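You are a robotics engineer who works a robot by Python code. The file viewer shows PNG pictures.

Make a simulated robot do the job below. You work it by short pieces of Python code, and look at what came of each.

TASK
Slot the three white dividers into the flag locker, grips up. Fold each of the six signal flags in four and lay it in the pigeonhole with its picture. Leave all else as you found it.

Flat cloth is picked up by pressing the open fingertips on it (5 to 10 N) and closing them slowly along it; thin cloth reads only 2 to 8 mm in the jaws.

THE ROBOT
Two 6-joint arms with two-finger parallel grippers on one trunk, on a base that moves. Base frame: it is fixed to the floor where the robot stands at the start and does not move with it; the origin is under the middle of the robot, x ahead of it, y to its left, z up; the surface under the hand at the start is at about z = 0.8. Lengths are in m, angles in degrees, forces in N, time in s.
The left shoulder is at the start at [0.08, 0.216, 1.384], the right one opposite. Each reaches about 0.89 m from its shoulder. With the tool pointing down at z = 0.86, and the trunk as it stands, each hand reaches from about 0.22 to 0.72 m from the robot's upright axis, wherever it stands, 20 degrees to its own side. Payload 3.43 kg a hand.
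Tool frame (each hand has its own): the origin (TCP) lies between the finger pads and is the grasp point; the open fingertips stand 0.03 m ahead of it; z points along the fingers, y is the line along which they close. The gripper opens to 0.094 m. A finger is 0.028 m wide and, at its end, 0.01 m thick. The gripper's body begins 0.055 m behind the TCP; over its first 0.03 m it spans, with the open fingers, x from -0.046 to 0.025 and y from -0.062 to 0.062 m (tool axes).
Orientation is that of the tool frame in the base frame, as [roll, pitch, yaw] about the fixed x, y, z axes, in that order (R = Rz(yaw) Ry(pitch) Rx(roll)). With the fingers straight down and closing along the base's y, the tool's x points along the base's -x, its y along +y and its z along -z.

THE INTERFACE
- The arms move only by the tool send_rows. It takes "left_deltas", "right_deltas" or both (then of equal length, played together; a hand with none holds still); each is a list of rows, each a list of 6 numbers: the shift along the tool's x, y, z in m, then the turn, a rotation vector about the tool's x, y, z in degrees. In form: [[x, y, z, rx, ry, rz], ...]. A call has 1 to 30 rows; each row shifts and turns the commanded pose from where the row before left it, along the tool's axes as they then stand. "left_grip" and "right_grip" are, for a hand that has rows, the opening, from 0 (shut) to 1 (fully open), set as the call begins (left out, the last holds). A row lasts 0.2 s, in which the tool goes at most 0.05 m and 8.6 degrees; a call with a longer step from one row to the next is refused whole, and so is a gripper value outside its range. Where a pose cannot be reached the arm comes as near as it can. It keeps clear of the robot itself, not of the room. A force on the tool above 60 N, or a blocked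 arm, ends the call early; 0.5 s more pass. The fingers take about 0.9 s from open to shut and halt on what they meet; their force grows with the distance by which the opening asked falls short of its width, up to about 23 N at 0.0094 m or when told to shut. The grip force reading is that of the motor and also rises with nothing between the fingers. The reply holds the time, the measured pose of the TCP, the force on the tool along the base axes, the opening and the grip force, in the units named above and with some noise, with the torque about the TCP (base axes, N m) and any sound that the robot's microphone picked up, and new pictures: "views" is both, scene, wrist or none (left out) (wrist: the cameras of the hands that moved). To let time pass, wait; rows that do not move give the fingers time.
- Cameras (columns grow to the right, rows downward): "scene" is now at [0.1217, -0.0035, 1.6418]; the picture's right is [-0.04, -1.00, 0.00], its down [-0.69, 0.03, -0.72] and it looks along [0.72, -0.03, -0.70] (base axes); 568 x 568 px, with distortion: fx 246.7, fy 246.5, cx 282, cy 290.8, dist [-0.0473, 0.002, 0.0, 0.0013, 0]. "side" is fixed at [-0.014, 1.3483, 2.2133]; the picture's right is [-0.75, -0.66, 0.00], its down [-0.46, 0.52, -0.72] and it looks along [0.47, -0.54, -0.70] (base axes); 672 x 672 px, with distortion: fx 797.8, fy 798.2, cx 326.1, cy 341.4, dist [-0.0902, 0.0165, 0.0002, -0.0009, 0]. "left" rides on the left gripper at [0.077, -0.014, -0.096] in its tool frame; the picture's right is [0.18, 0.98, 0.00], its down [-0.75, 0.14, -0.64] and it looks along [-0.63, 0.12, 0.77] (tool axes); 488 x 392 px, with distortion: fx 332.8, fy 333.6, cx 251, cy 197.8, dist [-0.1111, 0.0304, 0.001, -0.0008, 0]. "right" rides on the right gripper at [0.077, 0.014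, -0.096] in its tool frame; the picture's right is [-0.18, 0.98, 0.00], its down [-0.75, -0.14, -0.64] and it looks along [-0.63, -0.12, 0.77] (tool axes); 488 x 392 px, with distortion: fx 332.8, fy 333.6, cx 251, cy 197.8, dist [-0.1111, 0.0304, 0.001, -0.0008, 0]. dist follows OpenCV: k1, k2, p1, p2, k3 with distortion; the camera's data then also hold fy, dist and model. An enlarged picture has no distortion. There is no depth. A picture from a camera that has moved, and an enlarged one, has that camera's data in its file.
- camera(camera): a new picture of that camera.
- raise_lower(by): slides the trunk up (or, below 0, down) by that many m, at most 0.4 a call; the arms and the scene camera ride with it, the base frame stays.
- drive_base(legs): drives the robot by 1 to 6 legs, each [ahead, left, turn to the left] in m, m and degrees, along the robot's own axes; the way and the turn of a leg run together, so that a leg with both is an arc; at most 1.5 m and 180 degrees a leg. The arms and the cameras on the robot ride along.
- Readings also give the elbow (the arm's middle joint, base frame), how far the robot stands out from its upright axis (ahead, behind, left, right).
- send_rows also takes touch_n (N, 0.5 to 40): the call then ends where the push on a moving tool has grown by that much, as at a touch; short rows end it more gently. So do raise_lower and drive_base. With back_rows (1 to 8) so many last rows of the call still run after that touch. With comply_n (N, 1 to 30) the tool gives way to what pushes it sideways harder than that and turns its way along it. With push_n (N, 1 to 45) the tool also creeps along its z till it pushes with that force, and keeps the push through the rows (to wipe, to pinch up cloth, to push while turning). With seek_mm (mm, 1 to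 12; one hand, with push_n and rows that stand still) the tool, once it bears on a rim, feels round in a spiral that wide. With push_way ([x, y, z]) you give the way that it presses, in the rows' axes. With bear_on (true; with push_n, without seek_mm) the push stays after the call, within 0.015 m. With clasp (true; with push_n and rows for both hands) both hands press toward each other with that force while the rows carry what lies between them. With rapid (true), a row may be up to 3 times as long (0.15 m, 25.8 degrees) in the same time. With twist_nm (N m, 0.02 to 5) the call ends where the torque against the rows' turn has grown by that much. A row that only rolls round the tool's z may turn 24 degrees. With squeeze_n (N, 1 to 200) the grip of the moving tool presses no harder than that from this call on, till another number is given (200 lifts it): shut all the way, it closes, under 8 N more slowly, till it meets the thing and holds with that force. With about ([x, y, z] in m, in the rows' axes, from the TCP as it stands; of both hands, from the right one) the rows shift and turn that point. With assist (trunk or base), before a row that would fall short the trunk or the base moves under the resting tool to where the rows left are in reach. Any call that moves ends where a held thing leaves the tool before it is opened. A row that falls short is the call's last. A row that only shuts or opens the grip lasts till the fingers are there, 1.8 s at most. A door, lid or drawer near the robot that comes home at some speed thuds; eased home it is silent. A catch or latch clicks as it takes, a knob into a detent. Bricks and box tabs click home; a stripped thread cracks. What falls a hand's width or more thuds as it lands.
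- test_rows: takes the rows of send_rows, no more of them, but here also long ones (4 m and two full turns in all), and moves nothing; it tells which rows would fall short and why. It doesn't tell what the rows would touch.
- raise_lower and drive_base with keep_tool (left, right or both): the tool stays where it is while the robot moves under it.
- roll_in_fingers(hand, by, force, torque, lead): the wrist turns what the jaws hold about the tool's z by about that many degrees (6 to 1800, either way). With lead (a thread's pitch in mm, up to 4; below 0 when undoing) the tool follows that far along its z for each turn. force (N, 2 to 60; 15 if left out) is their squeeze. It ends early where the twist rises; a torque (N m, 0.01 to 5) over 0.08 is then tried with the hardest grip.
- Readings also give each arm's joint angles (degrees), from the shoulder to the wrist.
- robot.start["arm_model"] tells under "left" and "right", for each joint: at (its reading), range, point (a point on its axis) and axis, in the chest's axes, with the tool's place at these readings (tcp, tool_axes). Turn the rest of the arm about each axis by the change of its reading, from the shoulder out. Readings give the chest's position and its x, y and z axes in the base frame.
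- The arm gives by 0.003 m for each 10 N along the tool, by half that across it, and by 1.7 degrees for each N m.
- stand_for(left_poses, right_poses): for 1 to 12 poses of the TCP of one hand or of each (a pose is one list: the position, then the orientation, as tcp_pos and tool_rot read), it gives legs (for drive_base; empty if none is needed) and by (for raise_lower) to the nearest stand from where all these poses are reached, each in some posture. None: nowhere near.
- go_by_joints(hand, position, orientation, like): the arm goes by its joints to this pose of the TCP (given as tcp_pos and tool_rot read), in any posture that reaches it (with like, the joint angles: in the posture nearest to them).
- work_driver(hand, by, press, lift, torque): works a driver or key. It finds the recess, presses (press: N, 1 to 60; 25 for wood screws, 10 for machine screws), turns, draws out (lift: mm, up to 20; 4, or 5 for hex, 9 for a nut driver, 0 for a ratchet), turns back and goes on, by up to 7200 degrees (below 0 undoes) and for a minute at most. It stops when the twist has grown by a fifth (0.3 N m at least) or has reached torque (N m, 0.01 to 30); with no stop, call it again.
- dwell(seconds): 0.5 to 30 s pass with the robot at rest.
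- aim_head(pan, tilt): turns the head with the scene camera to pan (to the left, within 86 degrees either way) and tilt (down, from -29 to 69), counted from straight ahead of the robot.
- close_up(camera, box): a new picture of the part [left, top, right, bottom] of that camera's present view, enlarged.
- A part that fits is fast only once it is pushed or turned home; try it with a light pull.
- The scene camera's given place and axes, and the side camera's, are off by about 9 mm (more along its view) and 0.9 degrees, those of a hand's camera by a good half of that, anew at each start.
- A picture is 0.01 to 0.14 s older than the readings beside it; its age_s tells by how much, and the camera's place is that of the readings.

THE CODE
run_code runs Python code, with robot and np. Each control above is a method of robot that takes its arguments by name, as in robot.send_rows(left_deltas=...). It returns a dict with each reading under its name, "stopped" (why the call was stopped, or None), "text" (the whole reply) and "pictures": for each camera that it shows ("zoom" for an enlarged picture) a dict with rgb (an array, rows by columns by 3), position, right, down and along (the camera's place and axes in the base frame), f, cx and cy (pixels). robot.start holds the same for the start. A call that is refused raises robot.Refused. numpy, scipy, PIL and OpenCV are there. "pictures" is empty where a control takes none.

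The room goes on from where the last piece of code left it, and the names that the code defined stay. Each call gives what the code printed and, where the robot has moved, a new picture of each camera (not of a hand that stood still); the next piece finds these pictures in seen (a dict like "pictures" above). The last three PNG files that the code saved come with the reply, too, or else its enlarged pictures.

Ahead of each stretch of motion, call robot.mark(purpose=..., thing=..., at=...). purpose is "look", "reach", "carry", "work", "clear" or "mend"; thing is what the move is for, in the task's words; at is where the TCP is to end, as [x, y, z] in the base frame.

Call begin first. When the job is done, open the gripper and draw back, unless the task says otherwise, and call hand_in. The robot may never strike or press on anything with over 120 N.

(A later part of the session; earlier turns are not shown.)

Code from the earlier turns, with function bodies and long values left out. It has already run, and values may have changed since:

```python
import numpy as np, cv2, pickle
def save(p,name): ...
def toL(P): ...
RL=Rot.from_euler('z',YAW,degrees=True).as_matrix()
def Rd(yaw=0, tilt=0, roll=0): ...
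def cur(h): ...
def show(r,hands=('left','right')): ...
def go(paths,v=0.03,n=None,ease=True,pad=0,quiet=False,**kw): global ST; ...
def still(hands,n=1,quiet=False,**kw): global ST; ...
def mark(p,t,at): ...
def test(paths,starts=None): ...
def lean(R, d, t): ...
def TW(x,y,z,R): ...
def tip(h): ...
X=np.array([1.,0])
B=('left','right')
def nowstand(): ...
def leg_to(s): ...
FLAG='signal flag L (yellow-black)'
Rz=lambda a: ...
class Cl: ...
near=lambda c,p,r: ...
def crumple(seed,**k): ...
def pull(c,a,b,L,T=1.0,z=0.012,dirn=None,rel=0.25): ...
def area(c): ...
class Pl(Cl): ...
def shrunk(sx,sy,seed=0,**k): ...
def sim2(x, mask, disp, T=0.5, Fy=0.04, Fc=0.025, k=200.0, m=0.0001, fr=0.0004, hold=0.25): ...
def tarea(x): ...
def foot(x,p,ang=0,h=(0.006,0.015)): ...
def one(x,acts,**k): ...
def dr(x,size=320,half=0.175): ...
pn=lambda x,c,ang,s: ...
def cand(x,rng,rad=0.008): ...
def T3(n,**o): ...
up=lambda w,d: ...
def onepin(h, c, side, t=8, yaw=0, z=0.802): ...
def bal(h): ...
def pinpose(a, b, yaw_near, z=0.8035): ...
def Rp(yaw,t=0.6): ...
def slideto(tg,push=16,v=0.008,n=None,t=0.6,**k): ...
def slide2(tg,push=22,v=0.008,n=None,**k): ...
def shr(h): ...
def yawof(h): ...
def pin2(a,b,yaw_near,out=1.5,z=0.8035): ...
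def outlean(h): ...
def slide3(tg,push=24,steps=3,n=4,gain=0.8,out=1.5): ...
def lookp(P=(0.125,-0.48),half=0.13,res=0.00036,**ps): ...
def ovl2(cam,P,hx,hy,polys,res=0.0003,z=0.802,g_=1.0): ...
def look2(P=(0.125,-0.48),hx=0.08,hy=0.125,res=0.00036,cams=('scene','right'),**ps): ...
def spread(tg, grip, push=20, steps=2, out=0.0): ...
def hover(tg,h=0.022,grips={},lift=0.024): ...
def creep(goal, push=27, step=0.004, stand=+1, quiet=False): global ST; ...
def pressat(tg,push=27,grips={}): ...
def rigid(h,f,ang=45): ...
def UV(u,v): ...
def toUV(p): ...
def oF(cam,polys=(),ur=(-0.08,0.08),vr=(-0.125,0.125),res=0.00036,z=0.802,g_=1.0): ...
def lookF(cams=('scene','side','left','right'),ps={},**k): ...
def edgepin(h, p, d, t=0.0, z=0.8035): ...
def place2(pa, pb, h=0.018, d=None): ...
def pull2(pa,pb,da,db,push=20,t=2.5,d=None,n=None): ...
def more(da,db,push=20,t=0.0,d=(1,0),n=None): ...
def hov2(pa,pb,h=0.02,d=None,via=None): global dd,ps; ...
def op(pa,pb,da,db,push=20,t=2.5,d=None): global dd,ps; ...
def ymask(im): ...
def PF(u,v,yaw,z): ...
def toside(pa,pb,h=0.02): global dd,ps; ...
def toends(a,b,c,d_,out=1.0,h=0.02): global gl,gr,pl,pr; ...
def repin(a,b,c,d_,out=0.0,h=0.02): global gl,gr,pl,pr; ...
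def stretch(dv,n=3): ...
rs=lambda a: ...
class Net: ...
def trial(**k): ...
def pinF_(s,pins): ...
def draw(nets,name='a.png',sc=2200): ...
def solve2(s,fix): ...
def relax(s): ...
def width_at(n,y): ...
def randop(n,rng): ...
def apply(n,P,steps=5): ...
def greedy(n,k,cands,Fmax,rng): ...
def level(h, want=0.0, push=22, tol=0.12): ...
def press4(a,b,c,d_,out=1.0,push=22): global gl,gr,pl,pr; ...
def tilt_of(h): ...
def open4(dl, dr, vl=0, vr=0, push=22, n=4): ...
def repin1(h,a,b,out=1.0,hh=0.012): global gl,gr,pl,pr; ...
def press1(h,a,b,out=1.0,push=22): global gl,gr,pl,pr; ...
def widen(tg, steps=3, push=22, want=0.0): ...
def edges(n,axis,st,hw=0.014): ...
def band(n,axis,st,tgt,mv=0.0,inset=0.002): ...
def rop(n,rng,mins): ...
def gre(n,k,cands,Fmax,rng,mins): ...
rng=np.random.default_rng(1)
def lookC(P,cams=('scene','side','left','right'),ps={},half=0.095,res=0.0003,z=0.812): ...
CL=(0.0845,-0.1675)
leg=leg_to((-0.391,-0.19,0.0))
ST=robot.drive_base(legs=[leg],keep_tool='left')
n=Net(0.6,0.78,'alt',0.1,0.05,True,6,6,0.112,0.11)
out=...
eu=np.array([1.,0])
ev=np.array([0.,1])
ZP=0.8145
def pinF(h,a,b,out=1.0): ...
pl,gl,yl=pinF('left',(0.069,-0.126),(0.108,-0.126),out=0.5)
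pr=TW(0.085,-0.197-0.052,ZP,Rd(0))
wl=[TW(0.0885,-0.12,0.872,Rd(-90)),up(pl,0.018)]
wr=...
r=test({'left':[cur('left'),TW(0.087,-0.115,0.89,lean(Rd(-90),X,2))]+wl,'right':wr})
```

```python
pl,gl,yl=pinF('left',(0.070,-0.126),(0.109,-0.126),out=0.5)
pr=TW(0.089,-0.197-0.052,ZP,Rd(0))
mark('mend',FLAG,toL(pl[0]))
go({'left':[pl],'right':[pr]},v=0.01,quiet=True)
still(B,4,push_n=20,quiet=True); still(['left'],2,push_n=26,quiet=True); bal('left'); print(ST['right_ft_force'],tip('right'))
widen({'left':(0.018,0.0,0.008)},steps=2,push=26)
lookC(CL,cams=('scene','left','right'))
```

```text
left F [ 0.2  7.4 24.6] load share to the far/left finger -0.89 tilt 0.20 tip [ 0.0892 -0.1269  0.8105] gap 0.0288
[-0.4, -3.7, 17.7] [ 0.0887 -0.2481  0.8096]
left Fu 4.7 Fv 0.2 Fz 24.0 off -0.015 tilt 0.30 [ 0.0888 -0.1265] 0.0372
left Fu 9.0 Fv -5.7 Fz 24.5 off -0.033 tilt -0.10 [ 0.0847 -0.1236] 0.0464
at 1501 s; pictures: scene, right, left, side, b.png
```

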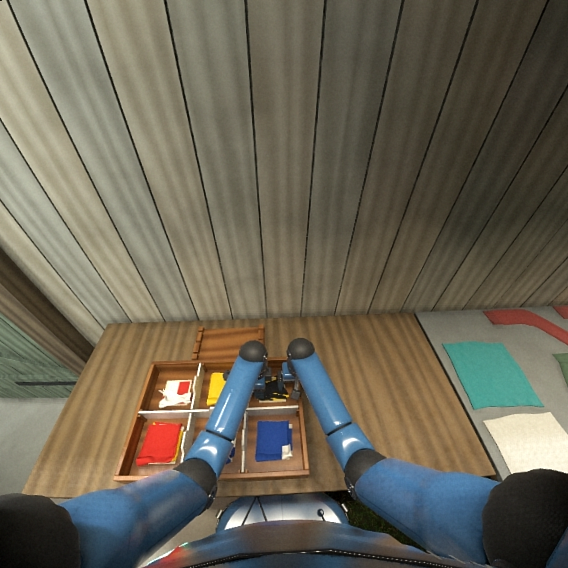

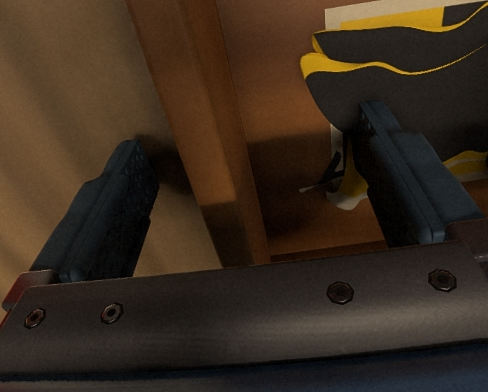

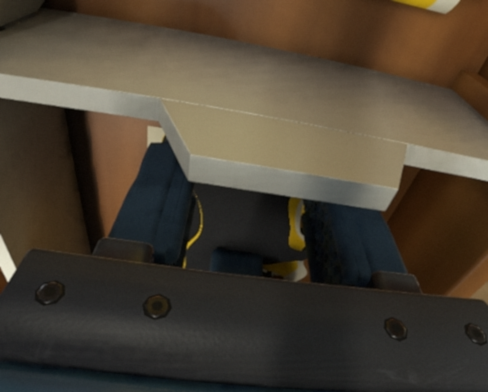

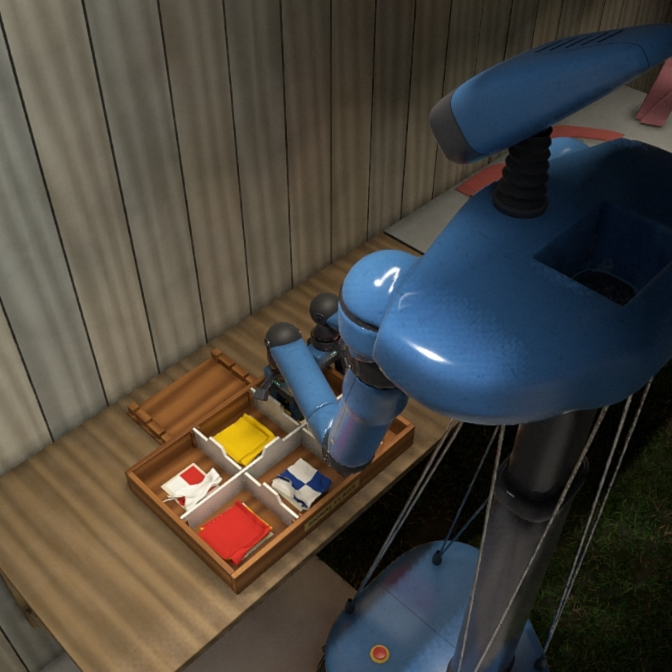

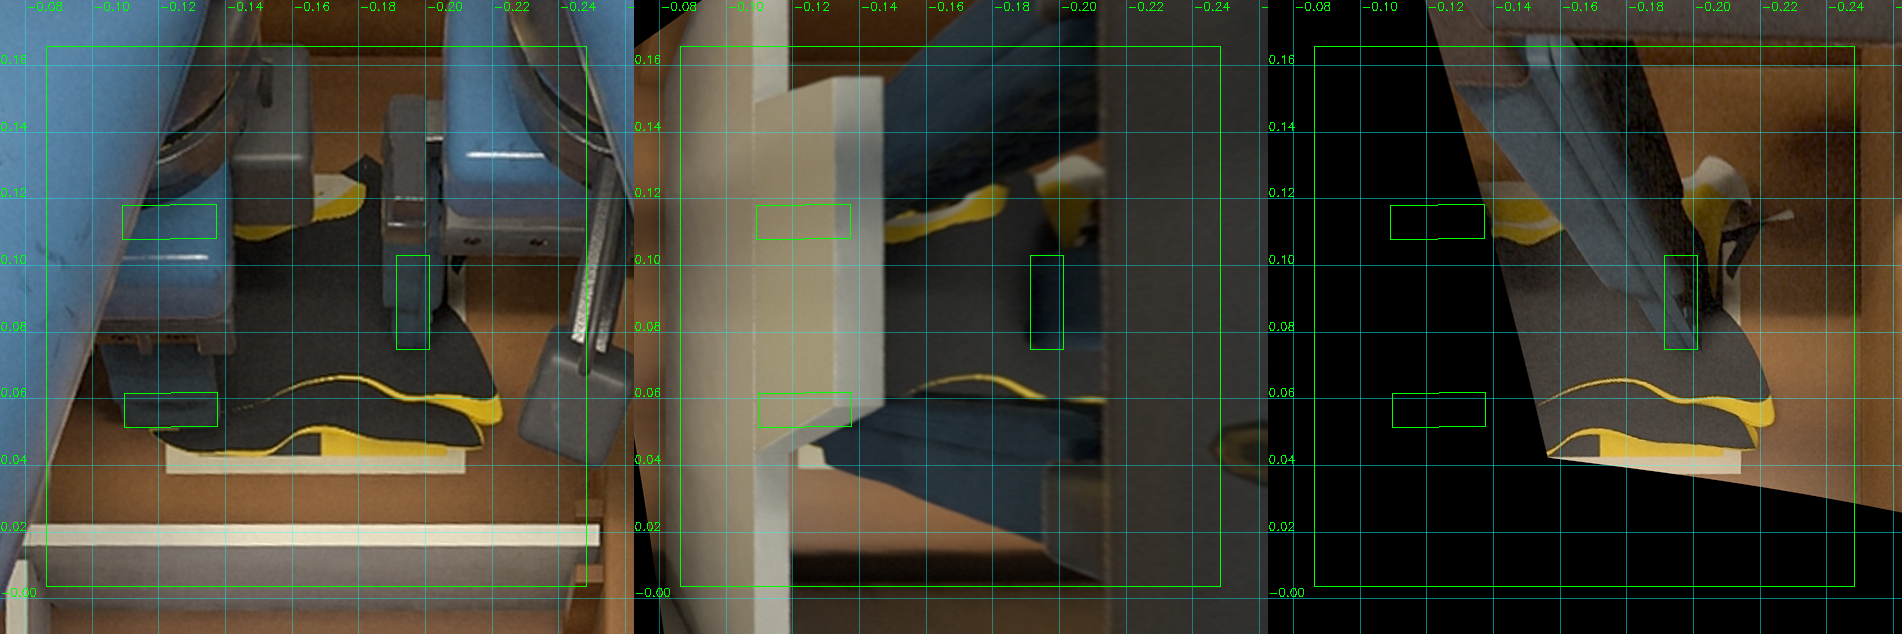

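```python
mark('mend',FLAG,[0.08,-0.124,0.885])
go({'left':[(cur('left')[0]+[0,0,0.02],cur('left')[1]),TW(0.08,-0.121,0.858,Rd(-90))]},v=0.018,left_grip=0.43)
lookC(CL,cams=('scene','left','right'))
```

```text
t=1502.7 stop=None H=1.396 base=[0.3899, 0.4618, -3.5]
 left L=[ 0.0757 -0.1177  0.8733] rot=[-179.6, -0.8, 86.5] F=[-1.4, 0.9, -1.6] gap=0.0404 gf=0.0 J=[-21.0, 10.0, 0.0, 92.4, -0.5, -103.1, -69.3]
left joints allow a turn about the tool's z of: [100.0, -150.0]
at 1503 s; pictures: scene, left, side, b.png
```

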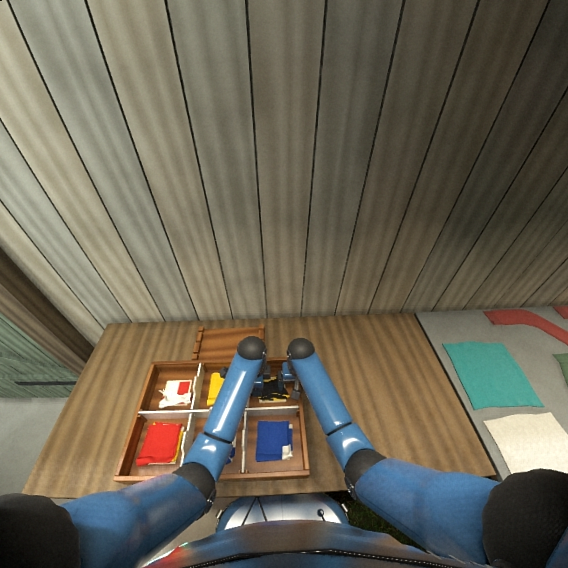

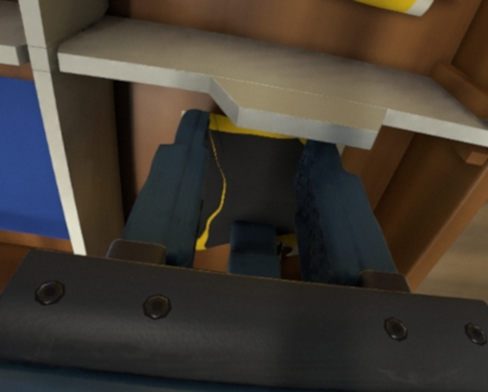

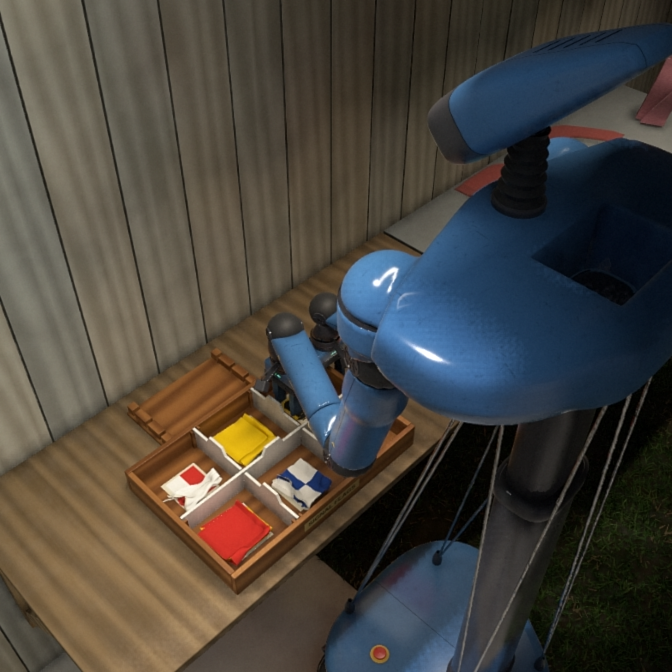

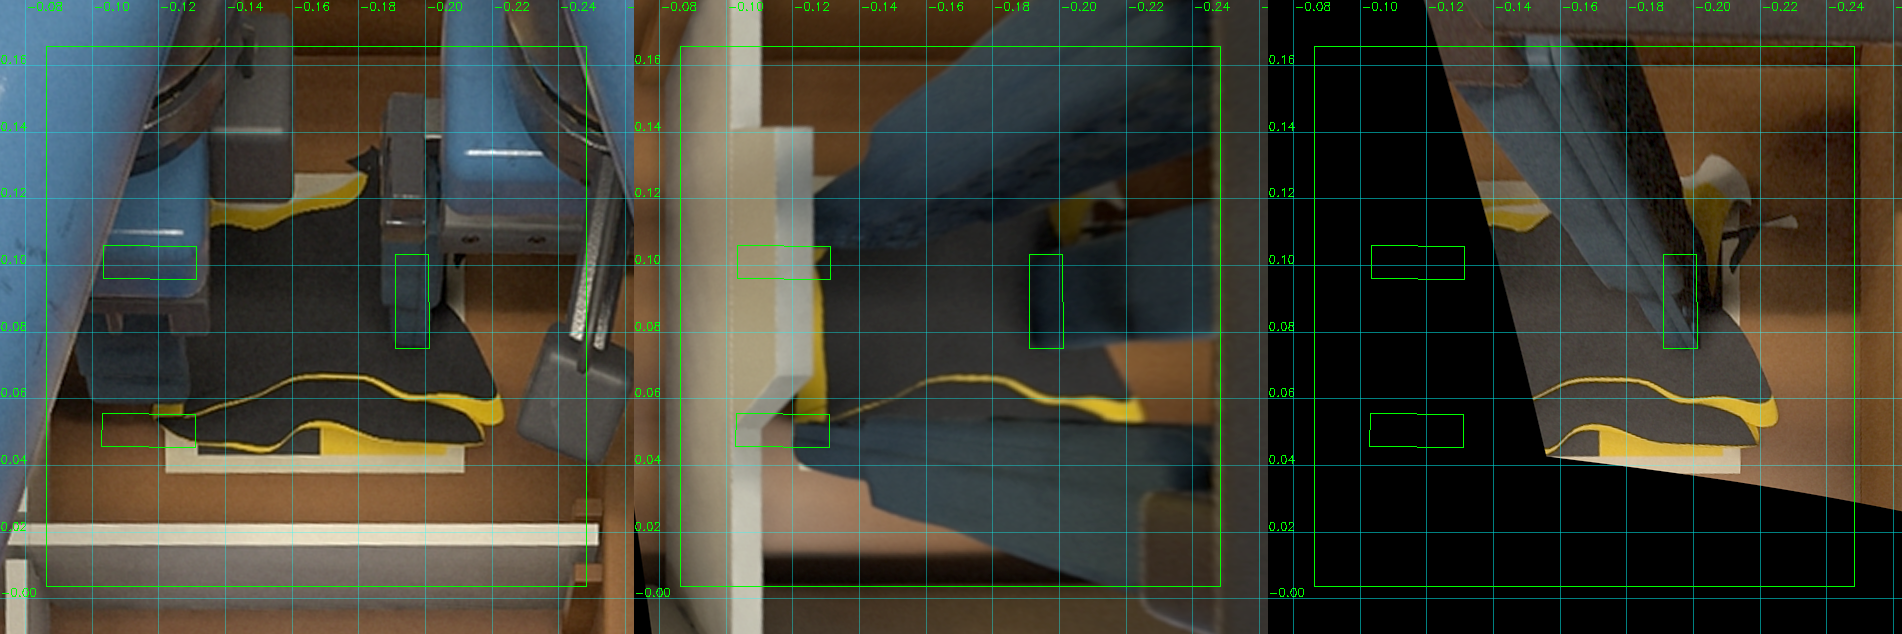

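```python
def offs(h):
    off,Fz,yv=shr(h); t,s,e=tilt_of(h); F=RL.T@np.array(ST[h+'_ft_force']); return s*off,Fz,t,s,e,F
def widen(tg,steps=3,push=26,bias=-0.008,gain=0.6,lead=0.0):
    # tg: hand -> (near pin's shift outward, far pin's shift outward, shift along v); the tips' loads are kept even
    g0={h:ST[h+'_finger_gap'] for h in tg}; c0={h:toUV(tip(h)) for h in tg}
    h0=list(tg)[0]; mark('mend',FLAG,[*UV(c0[h0][0]+(tg[h0][1]-tg[h0][0])/2,c0[h0][1]+tg[h0][2]),ZP+0.027])
    for i in range(1,steps+1):
        f=i/steps; w={}; k={}
        for h,(dn,df,dv) in tg.items():
            p,R=cur(h); o,Fz,t,s,e,F=offs(h); c=float(np.clip(-gain*1.7*Fz*(o-bias),-0.7,0.7))
            Rn=lean(R,-s*e[:2],c) if abs(c)>0.08 else R
            du=(df-dn)/2/steps
            w[h]=[(p+0.03*R[:,2]-0.03*Rn[:,2]+RL@np.array([*(du*eu+dv/steps*ev),0]),Rn)]
            if dn+df: k[h+'_grip']=float(min(1,(g0[h]+f*(dn+df)+0.001)/0.094))
        go(w,n=2,pad=1,push_n=push,quiet=True,**k)
        for h in tg:
            o,Fz,t,s,e,F=offs(h)
            print(h,'Fu %.1f Fv %.1f Fz %.1f off %.3f tilt %.2f'%(F[:2]@eu,F[:2]@ev,F[2],o,t),tip(h).round(4),ST[h+'_finger_gap'])
        if ST['stopped']: print('STOP',ST['stopped']); break
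press1('left',(0.058,-0.127),(0.102,-0.127),out=0.5,push=26)
widen({'left':(0.0,0.018,0.006)},steps=3,push=26)
lookC(CL,cams=('scene','left','right'))
```

```text
left F [-2.5  4.4 25.9] load share to the far/left finger -1.00 tilt 0.20 tip [ 0.0808 -0.1269  0.8105] gap 0.0344
left Fu -4.5 Fv -0.5 Fz 24.1 off -0.005 tilt -0.10 [ 0.0833 -0.1268  0.8104] 0.0404
left Fu -4.4 Fv -3.5 Fz 25.5 off -0.015 tilt -0.10 [ 0.086  -0.1262  0.8103] 0.0456
left Fu -4.7 Fv -5.3 Fz 25.9 off 0.004 tilt -0.30 [ 0.0898 -0.1249  0.8103] 0.052
at 1508 s; pictures: scene, left, side, b.png
```

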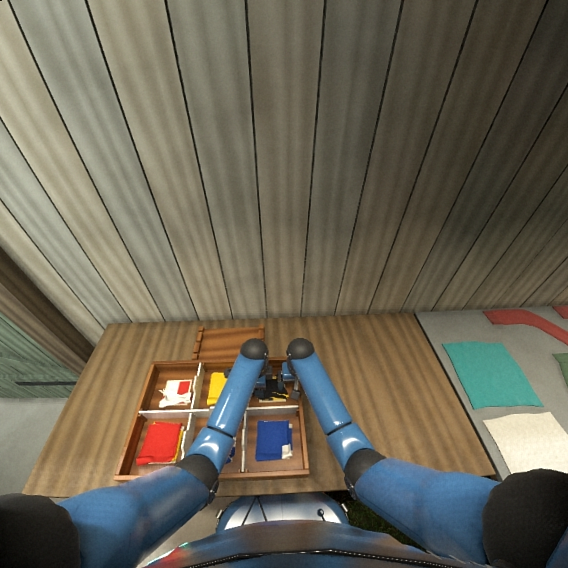

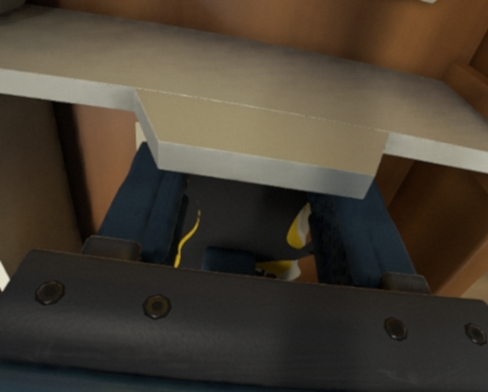

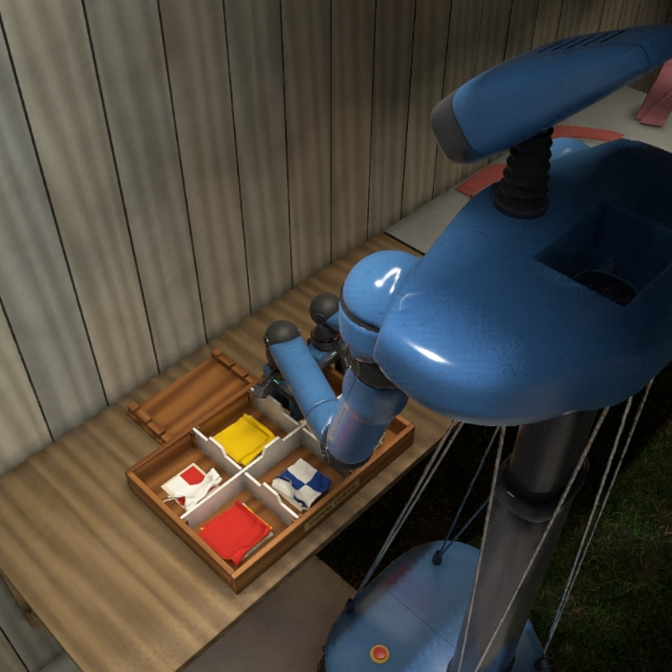

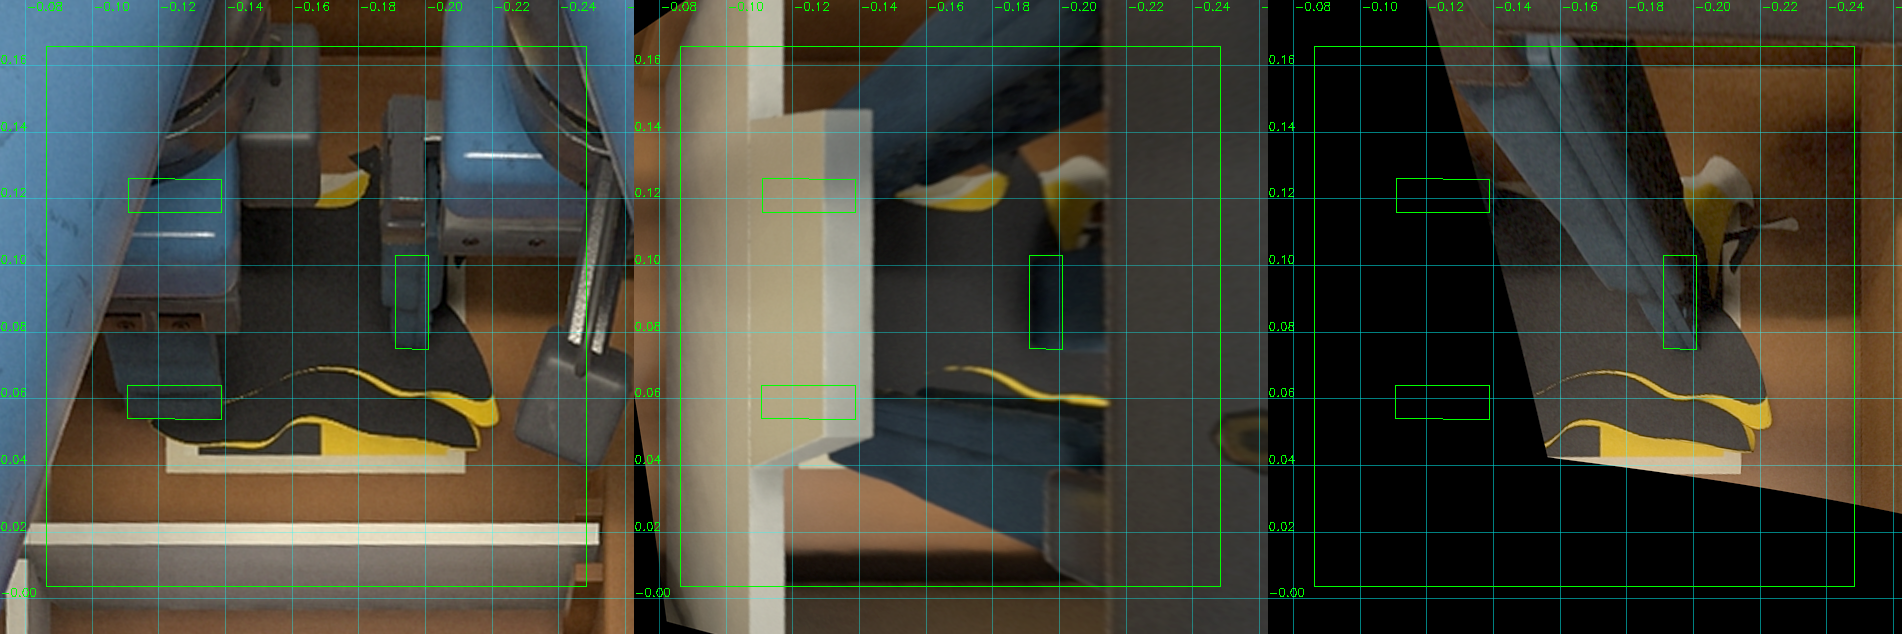

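```python
widen({'left':(0.009,0.003,0.018)},steps=3,push=26)
print(ST['right_ft_force'],tip('right'))
lookC(CL,cams=('scene','left','right'))
```

```text
left Fu 3.5 Fv -8.9 Fz 24.8 off -0.029 tilt -0.30 [ 0.0915 -0.1209  0.8102] 0.0562
left Fu 2.2 Fv -12.5 Fz 26.3 off -0.016 tilt -0.30 [ 0.0909 -0.115   0.8101] 0.0598
left Fu 4.7 Fv -14.9 Fz 24.6 off -0.014 tilt -0.40 [ 0.0907 -0.1103  0.8101] 0.0632
[-0.3, 4.5, 15.5] [ 0.0887 -0.2467  0.8092]
at 1510 s; pictures: scene, left, side, b.png
```

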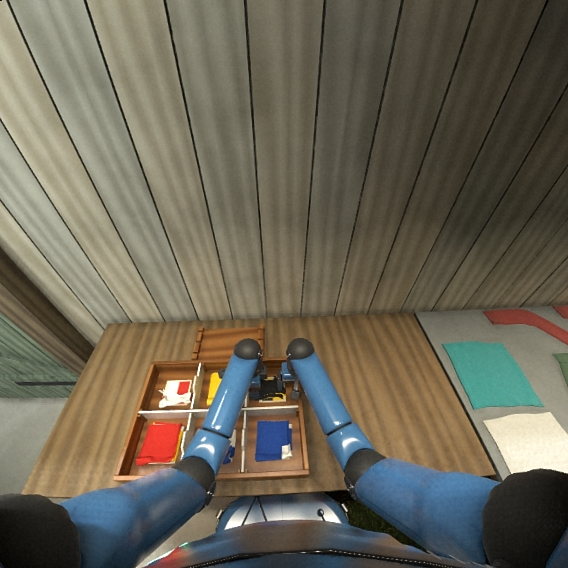

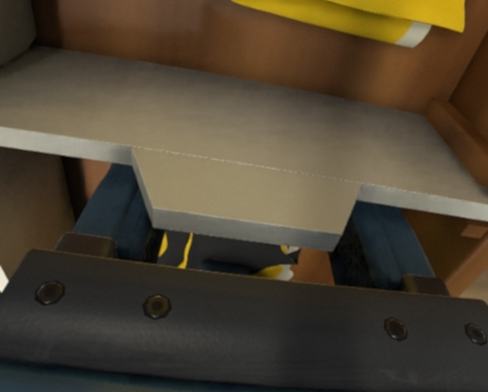

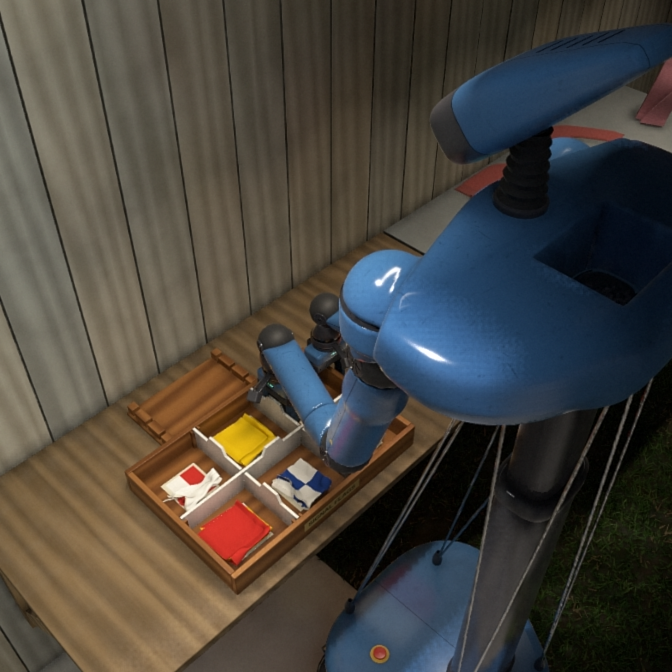

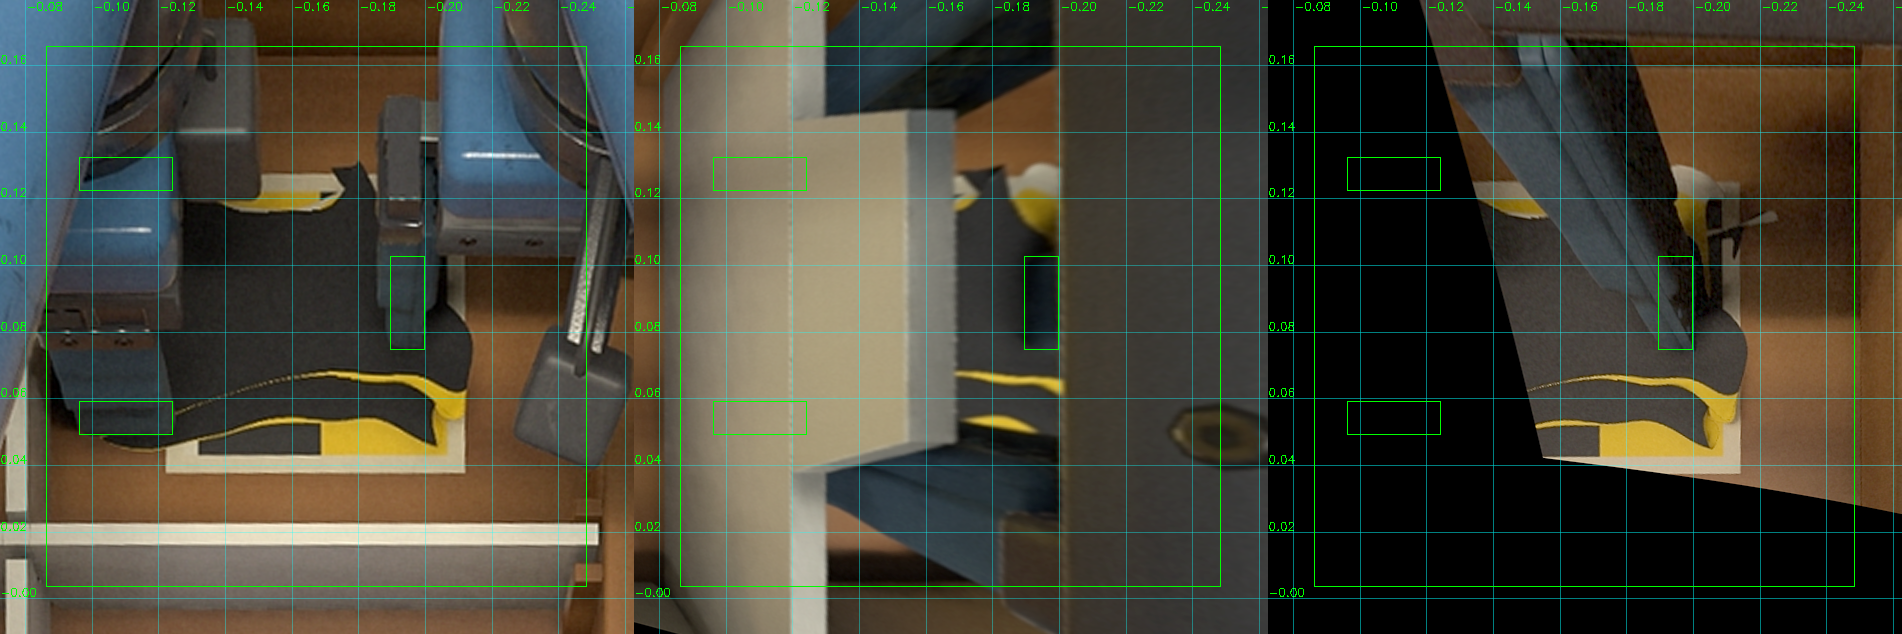

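```python
def rpin(x,y,z=None,yaw=0):
    # the right hand's inner fingertip at x, y
    a=np.radians(yaw); return TW(x+0.052*np.sin(a),y-0.052*np.cos(a),z or ZP,Rd(yaw))
pr=rpin(0.135,-0.182)
mark('mend',FLAG,toL(pr[0]))
go({'right':[(cur('right')[0]+[0,0,0.024],cur('right')[1])]},v=0.012,quiet=True)
go({'right':[up(pr,0.025)]},v=0.016)
lookC(CL,ps={'right':pr},cams=('scene','left','right'))
```

```text
t=1513.6 stop=None H=1.396 base=[0.3898, 0.4618, -3.5]
 right L=[ 0.1354 -0.234   0.869 ] rot=[-179.8, -0.4, 177.0] F=[2.0, 0.1, 1.2] gap=0.0936 gf=0.0 J=[-20.7, 20.7, 0.0, 76.5, 0.0, -97.8, 20.3]
right joints allow a turn about the tool's z of: [40.0, -190.0]
at 1514 s; pictures: scene, right, side, b.png
```

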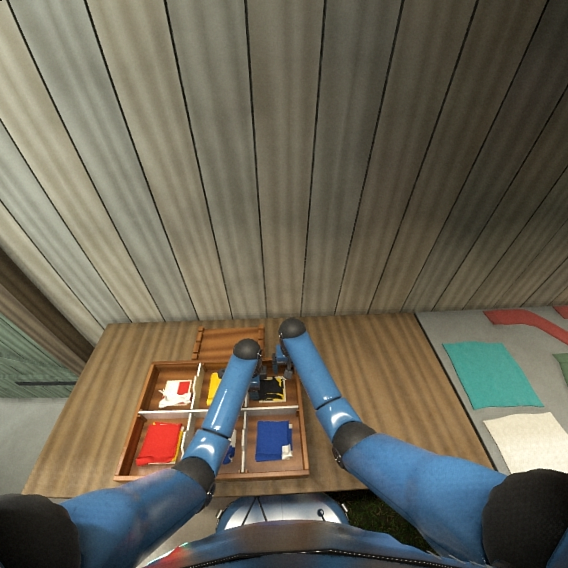

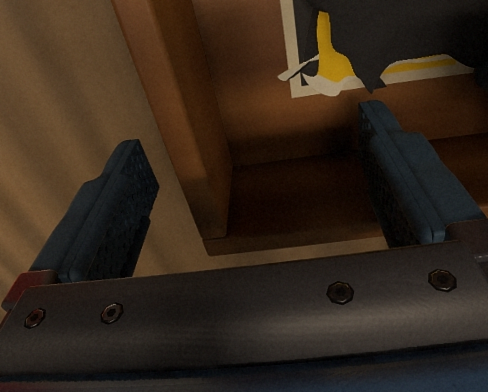

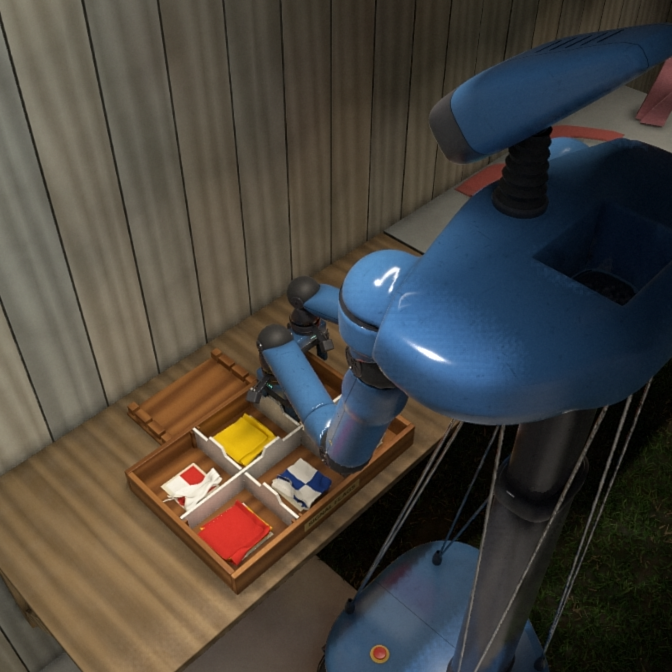

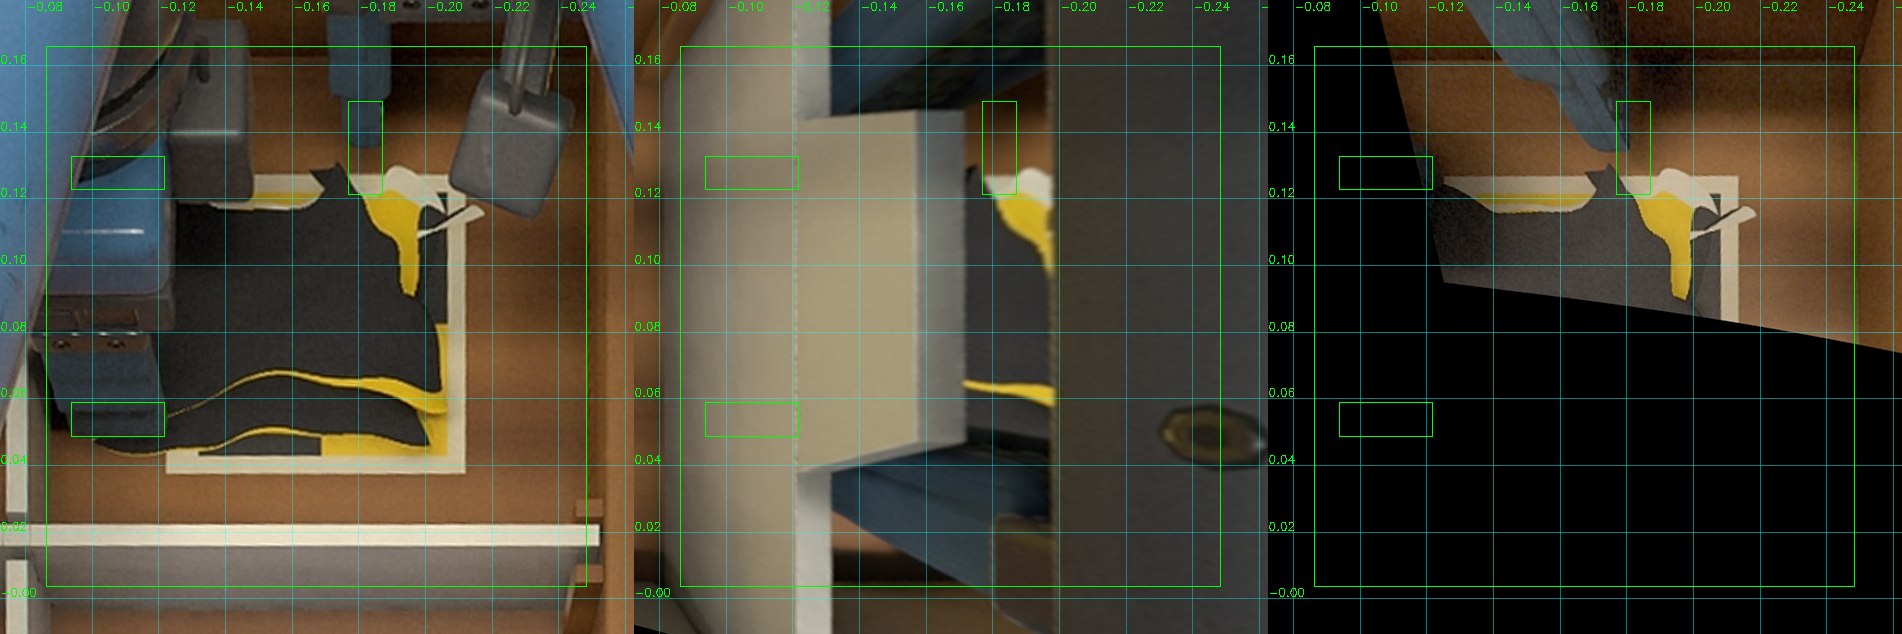

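```python
def rpinpos():
    p,R=cur('right'); yv=R[:,1]*np.sign((RL.T@R[:,1])[1]); return toL(p+0.03*R[:,2]+0.052*yv)
def rdrag(ds,push=16):
    p,R=cur('right'); w=[(p+RL@np.array([d[0],d[1],0]),R) for d in ds]; mark('mend',FLAG,toL(w[-1][0]))
    L=np.linalg.norm(ds[-1]); go({'right':w},n=max(4,int(L/0.004)),push_n=push,quiet=True); print(ST['right_ft_force'],rpinpos().round(4),ST['stopped'])
pr=rpin(0.1355,-0.173,0.8125)
mark('mend',FLAG,toL(pr[0]))
go({'right':[up(pr,0.01),pr]},v=0.01,quiet=True); still(['right'],4,push_n=16,quiet=True); print(ST['right_ft_force'],rpinpos())
rdrag([(0.009,-0.006),(0.010,-0.02),(0.007,-0.036)])
lookC(CL,cams=('scene','left','right'))
```

```text
[-1.3, -2.8, 15.2] [ 0.1361 -0.1718  0.8103]
[1.4, 13.0, 13.7] [ 0.1445 -0.2016  0.8102] None
at 1518 s; pictures: scene, right, side, b.png
```

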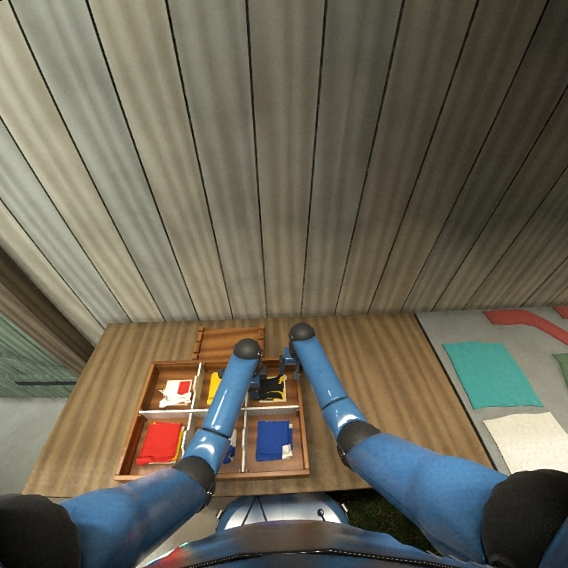

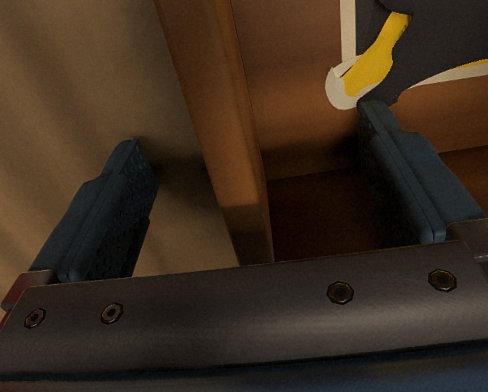

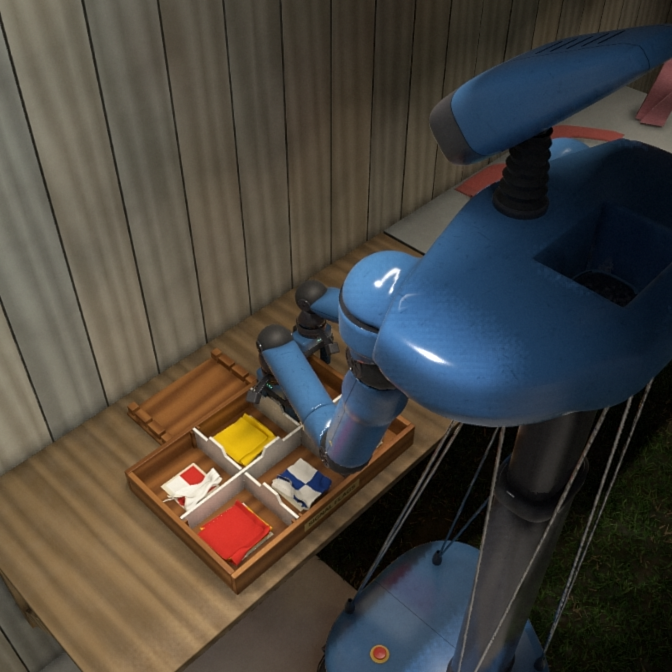

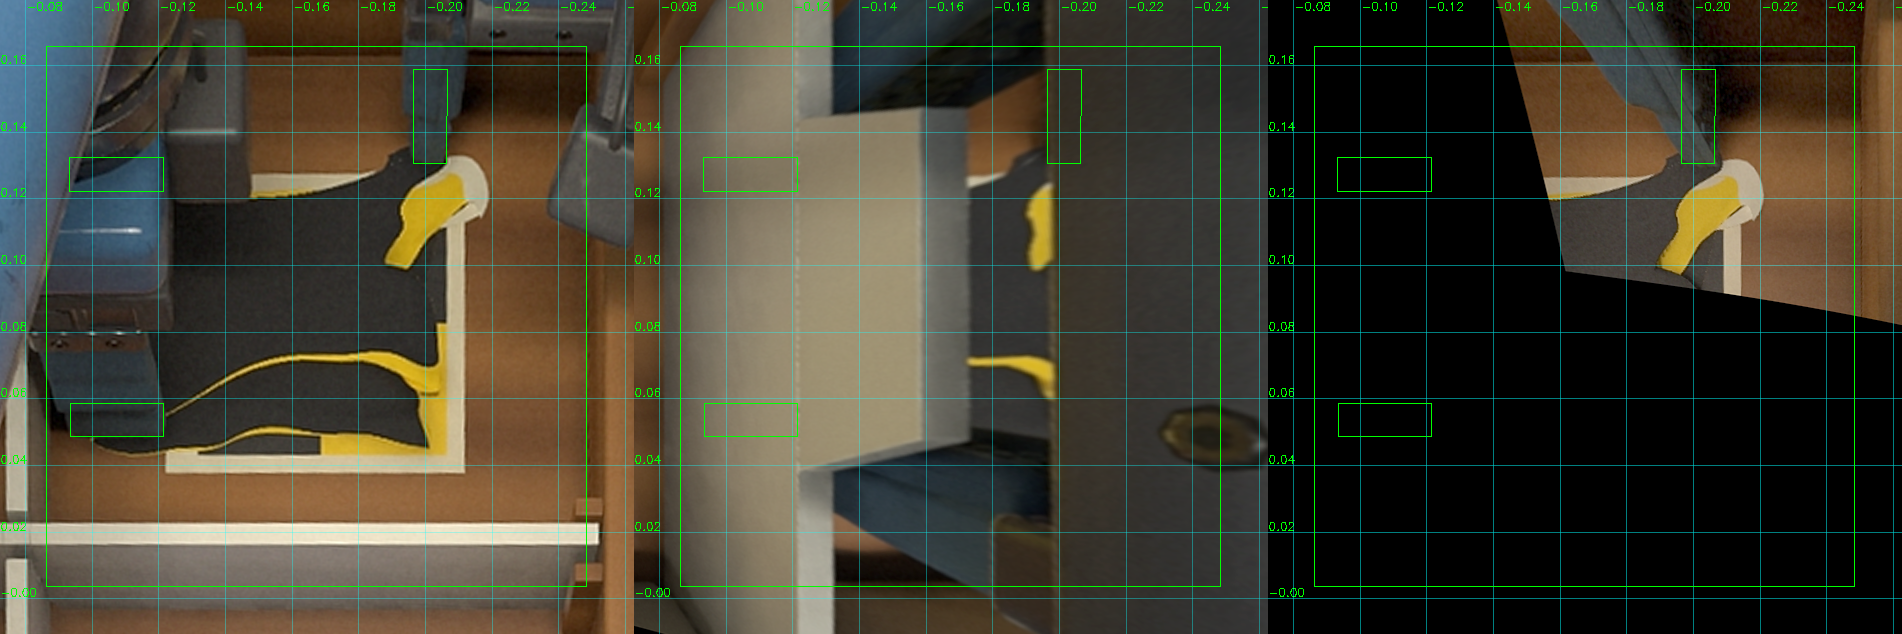

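```python
def rhover(x,y,h=0.02,yaw=0):
    global pr
    pr=rpin(x,y,yaw=yaw); mark('mend',FLAG,toL(pr[0]))
    if tip('right')[2]<0.818: go({'right':[(cur('right')[0]+[0,0,0.024],cur('right')[1])]},v=0.012,quiet=True)
    go({'right':[up(pr,h)]},v=0.018,quiet=True)
def rpress(x,y,push=18,yaw=0):
    global pr
    pr=rpin(x,y,0.8135,yaw); mark('mend',FLAG,toL(pr[0]))
    go({'right':[up(pr,0.008),pr]},v=0.01,quiet=True); still(['right'],4,push_n=push,quiet=True); print(ST['right_ft_force'],rpinpos())
rhover(0.068,-0.194)
lookC(CL,ps={'right':pr},cams=('scene','left','right'))
```

```text
at 1521 s; pictures: scene, right, side, b.png
```

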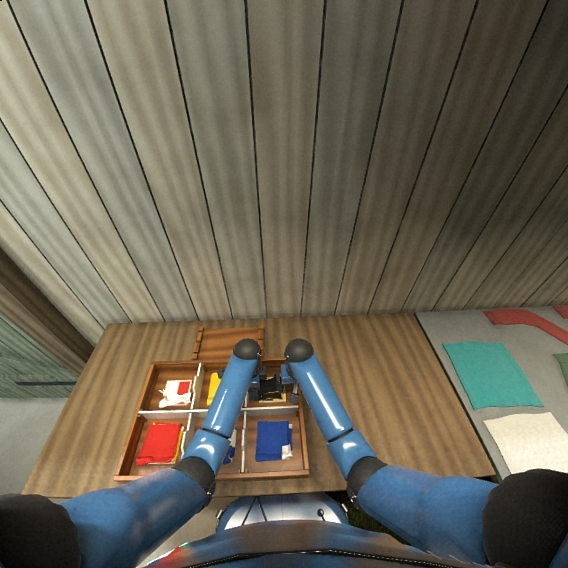

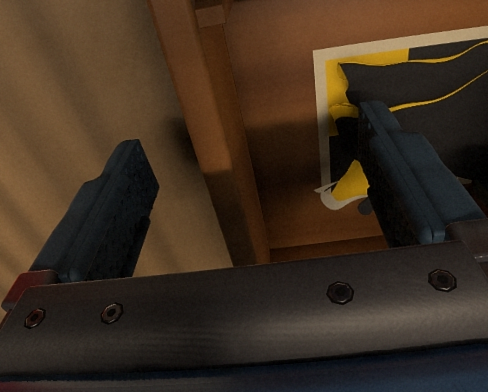

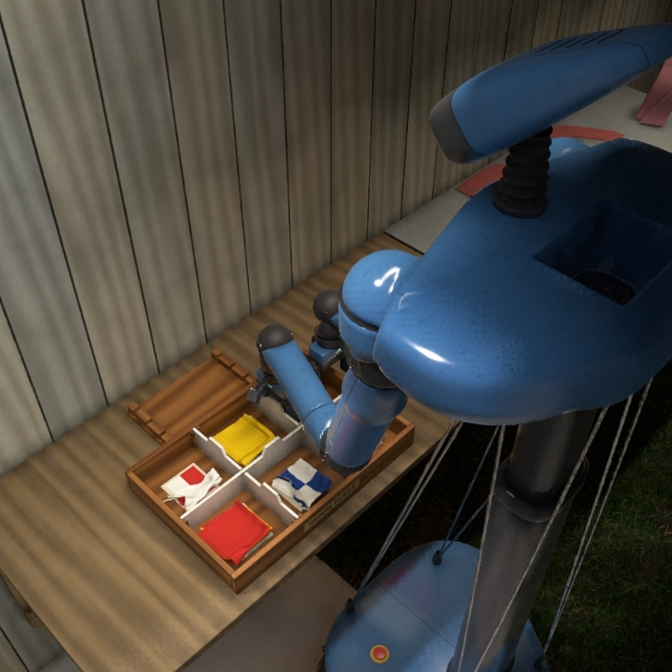

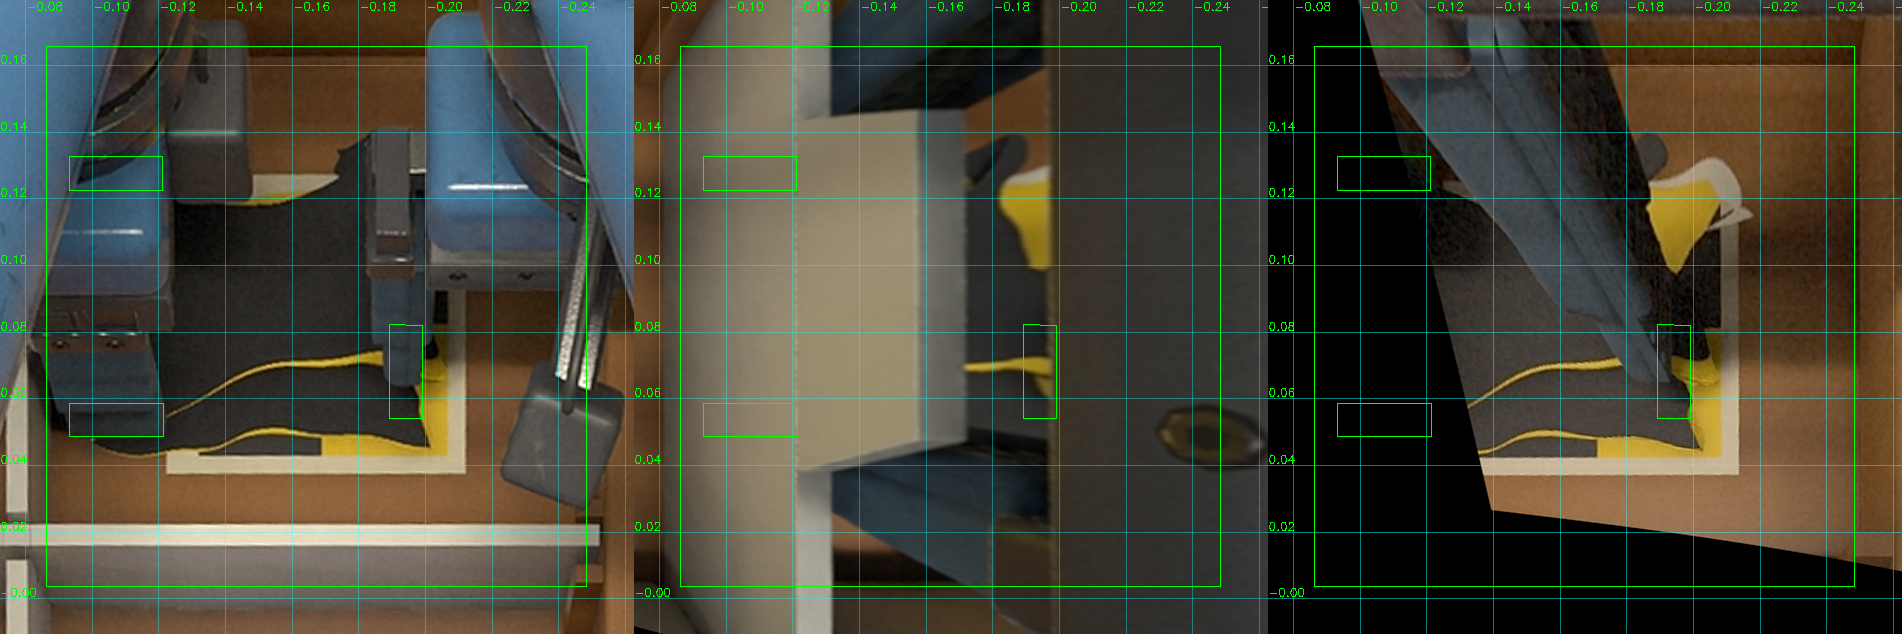

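```python
p,R=cur('left')
wr=[TW(0.072,-0.255,0.875,lean(Rd(0),X,1)),TW(0.082,-0.262,0.882,lean(Rd(45),X,1)),TW(0.09,-0.245,0.878,lean(Rd(90),X,1))]
r=test({'right':wr})
mark('mend',FLAG,toL(wr[-1][0]))
go({'right':wr[:1]},v=0.025,quiet=True)
go({'right':wr[1:]},v=0.03,right_grip=0.35,quiet=True)
mark('mend',FLAG,toL(p)+[0,-0.016,0])
go({'left':[(p+RL@np.array([0,-0.022,0]),R)]},n=5,push_n=20); print(tip('left'))
lookC(CL,cams=('scene','left','right'))
```

```text
every row is in reach
t=1527.6 stop=None H=1.396 base=[0.3898, 0.4618, -3.4]
 left L=[ 0.0899 -0.1232  0.8402] rot=[-179.5, -0.3, 87.0] F=[-1.8, 7.7, 18.2] gap=0.0642 gf=0.1 J=[-20.9, 12.2, 0.0, 83.5, -0.1, -96.4, -68.8]
left joints allow a turn about the tool's z of: [100.0, -240.0]
[ 0.0896 -0.1231  0.8102]
at 1528 s; pictures: scene, right, left, side, b.png
```

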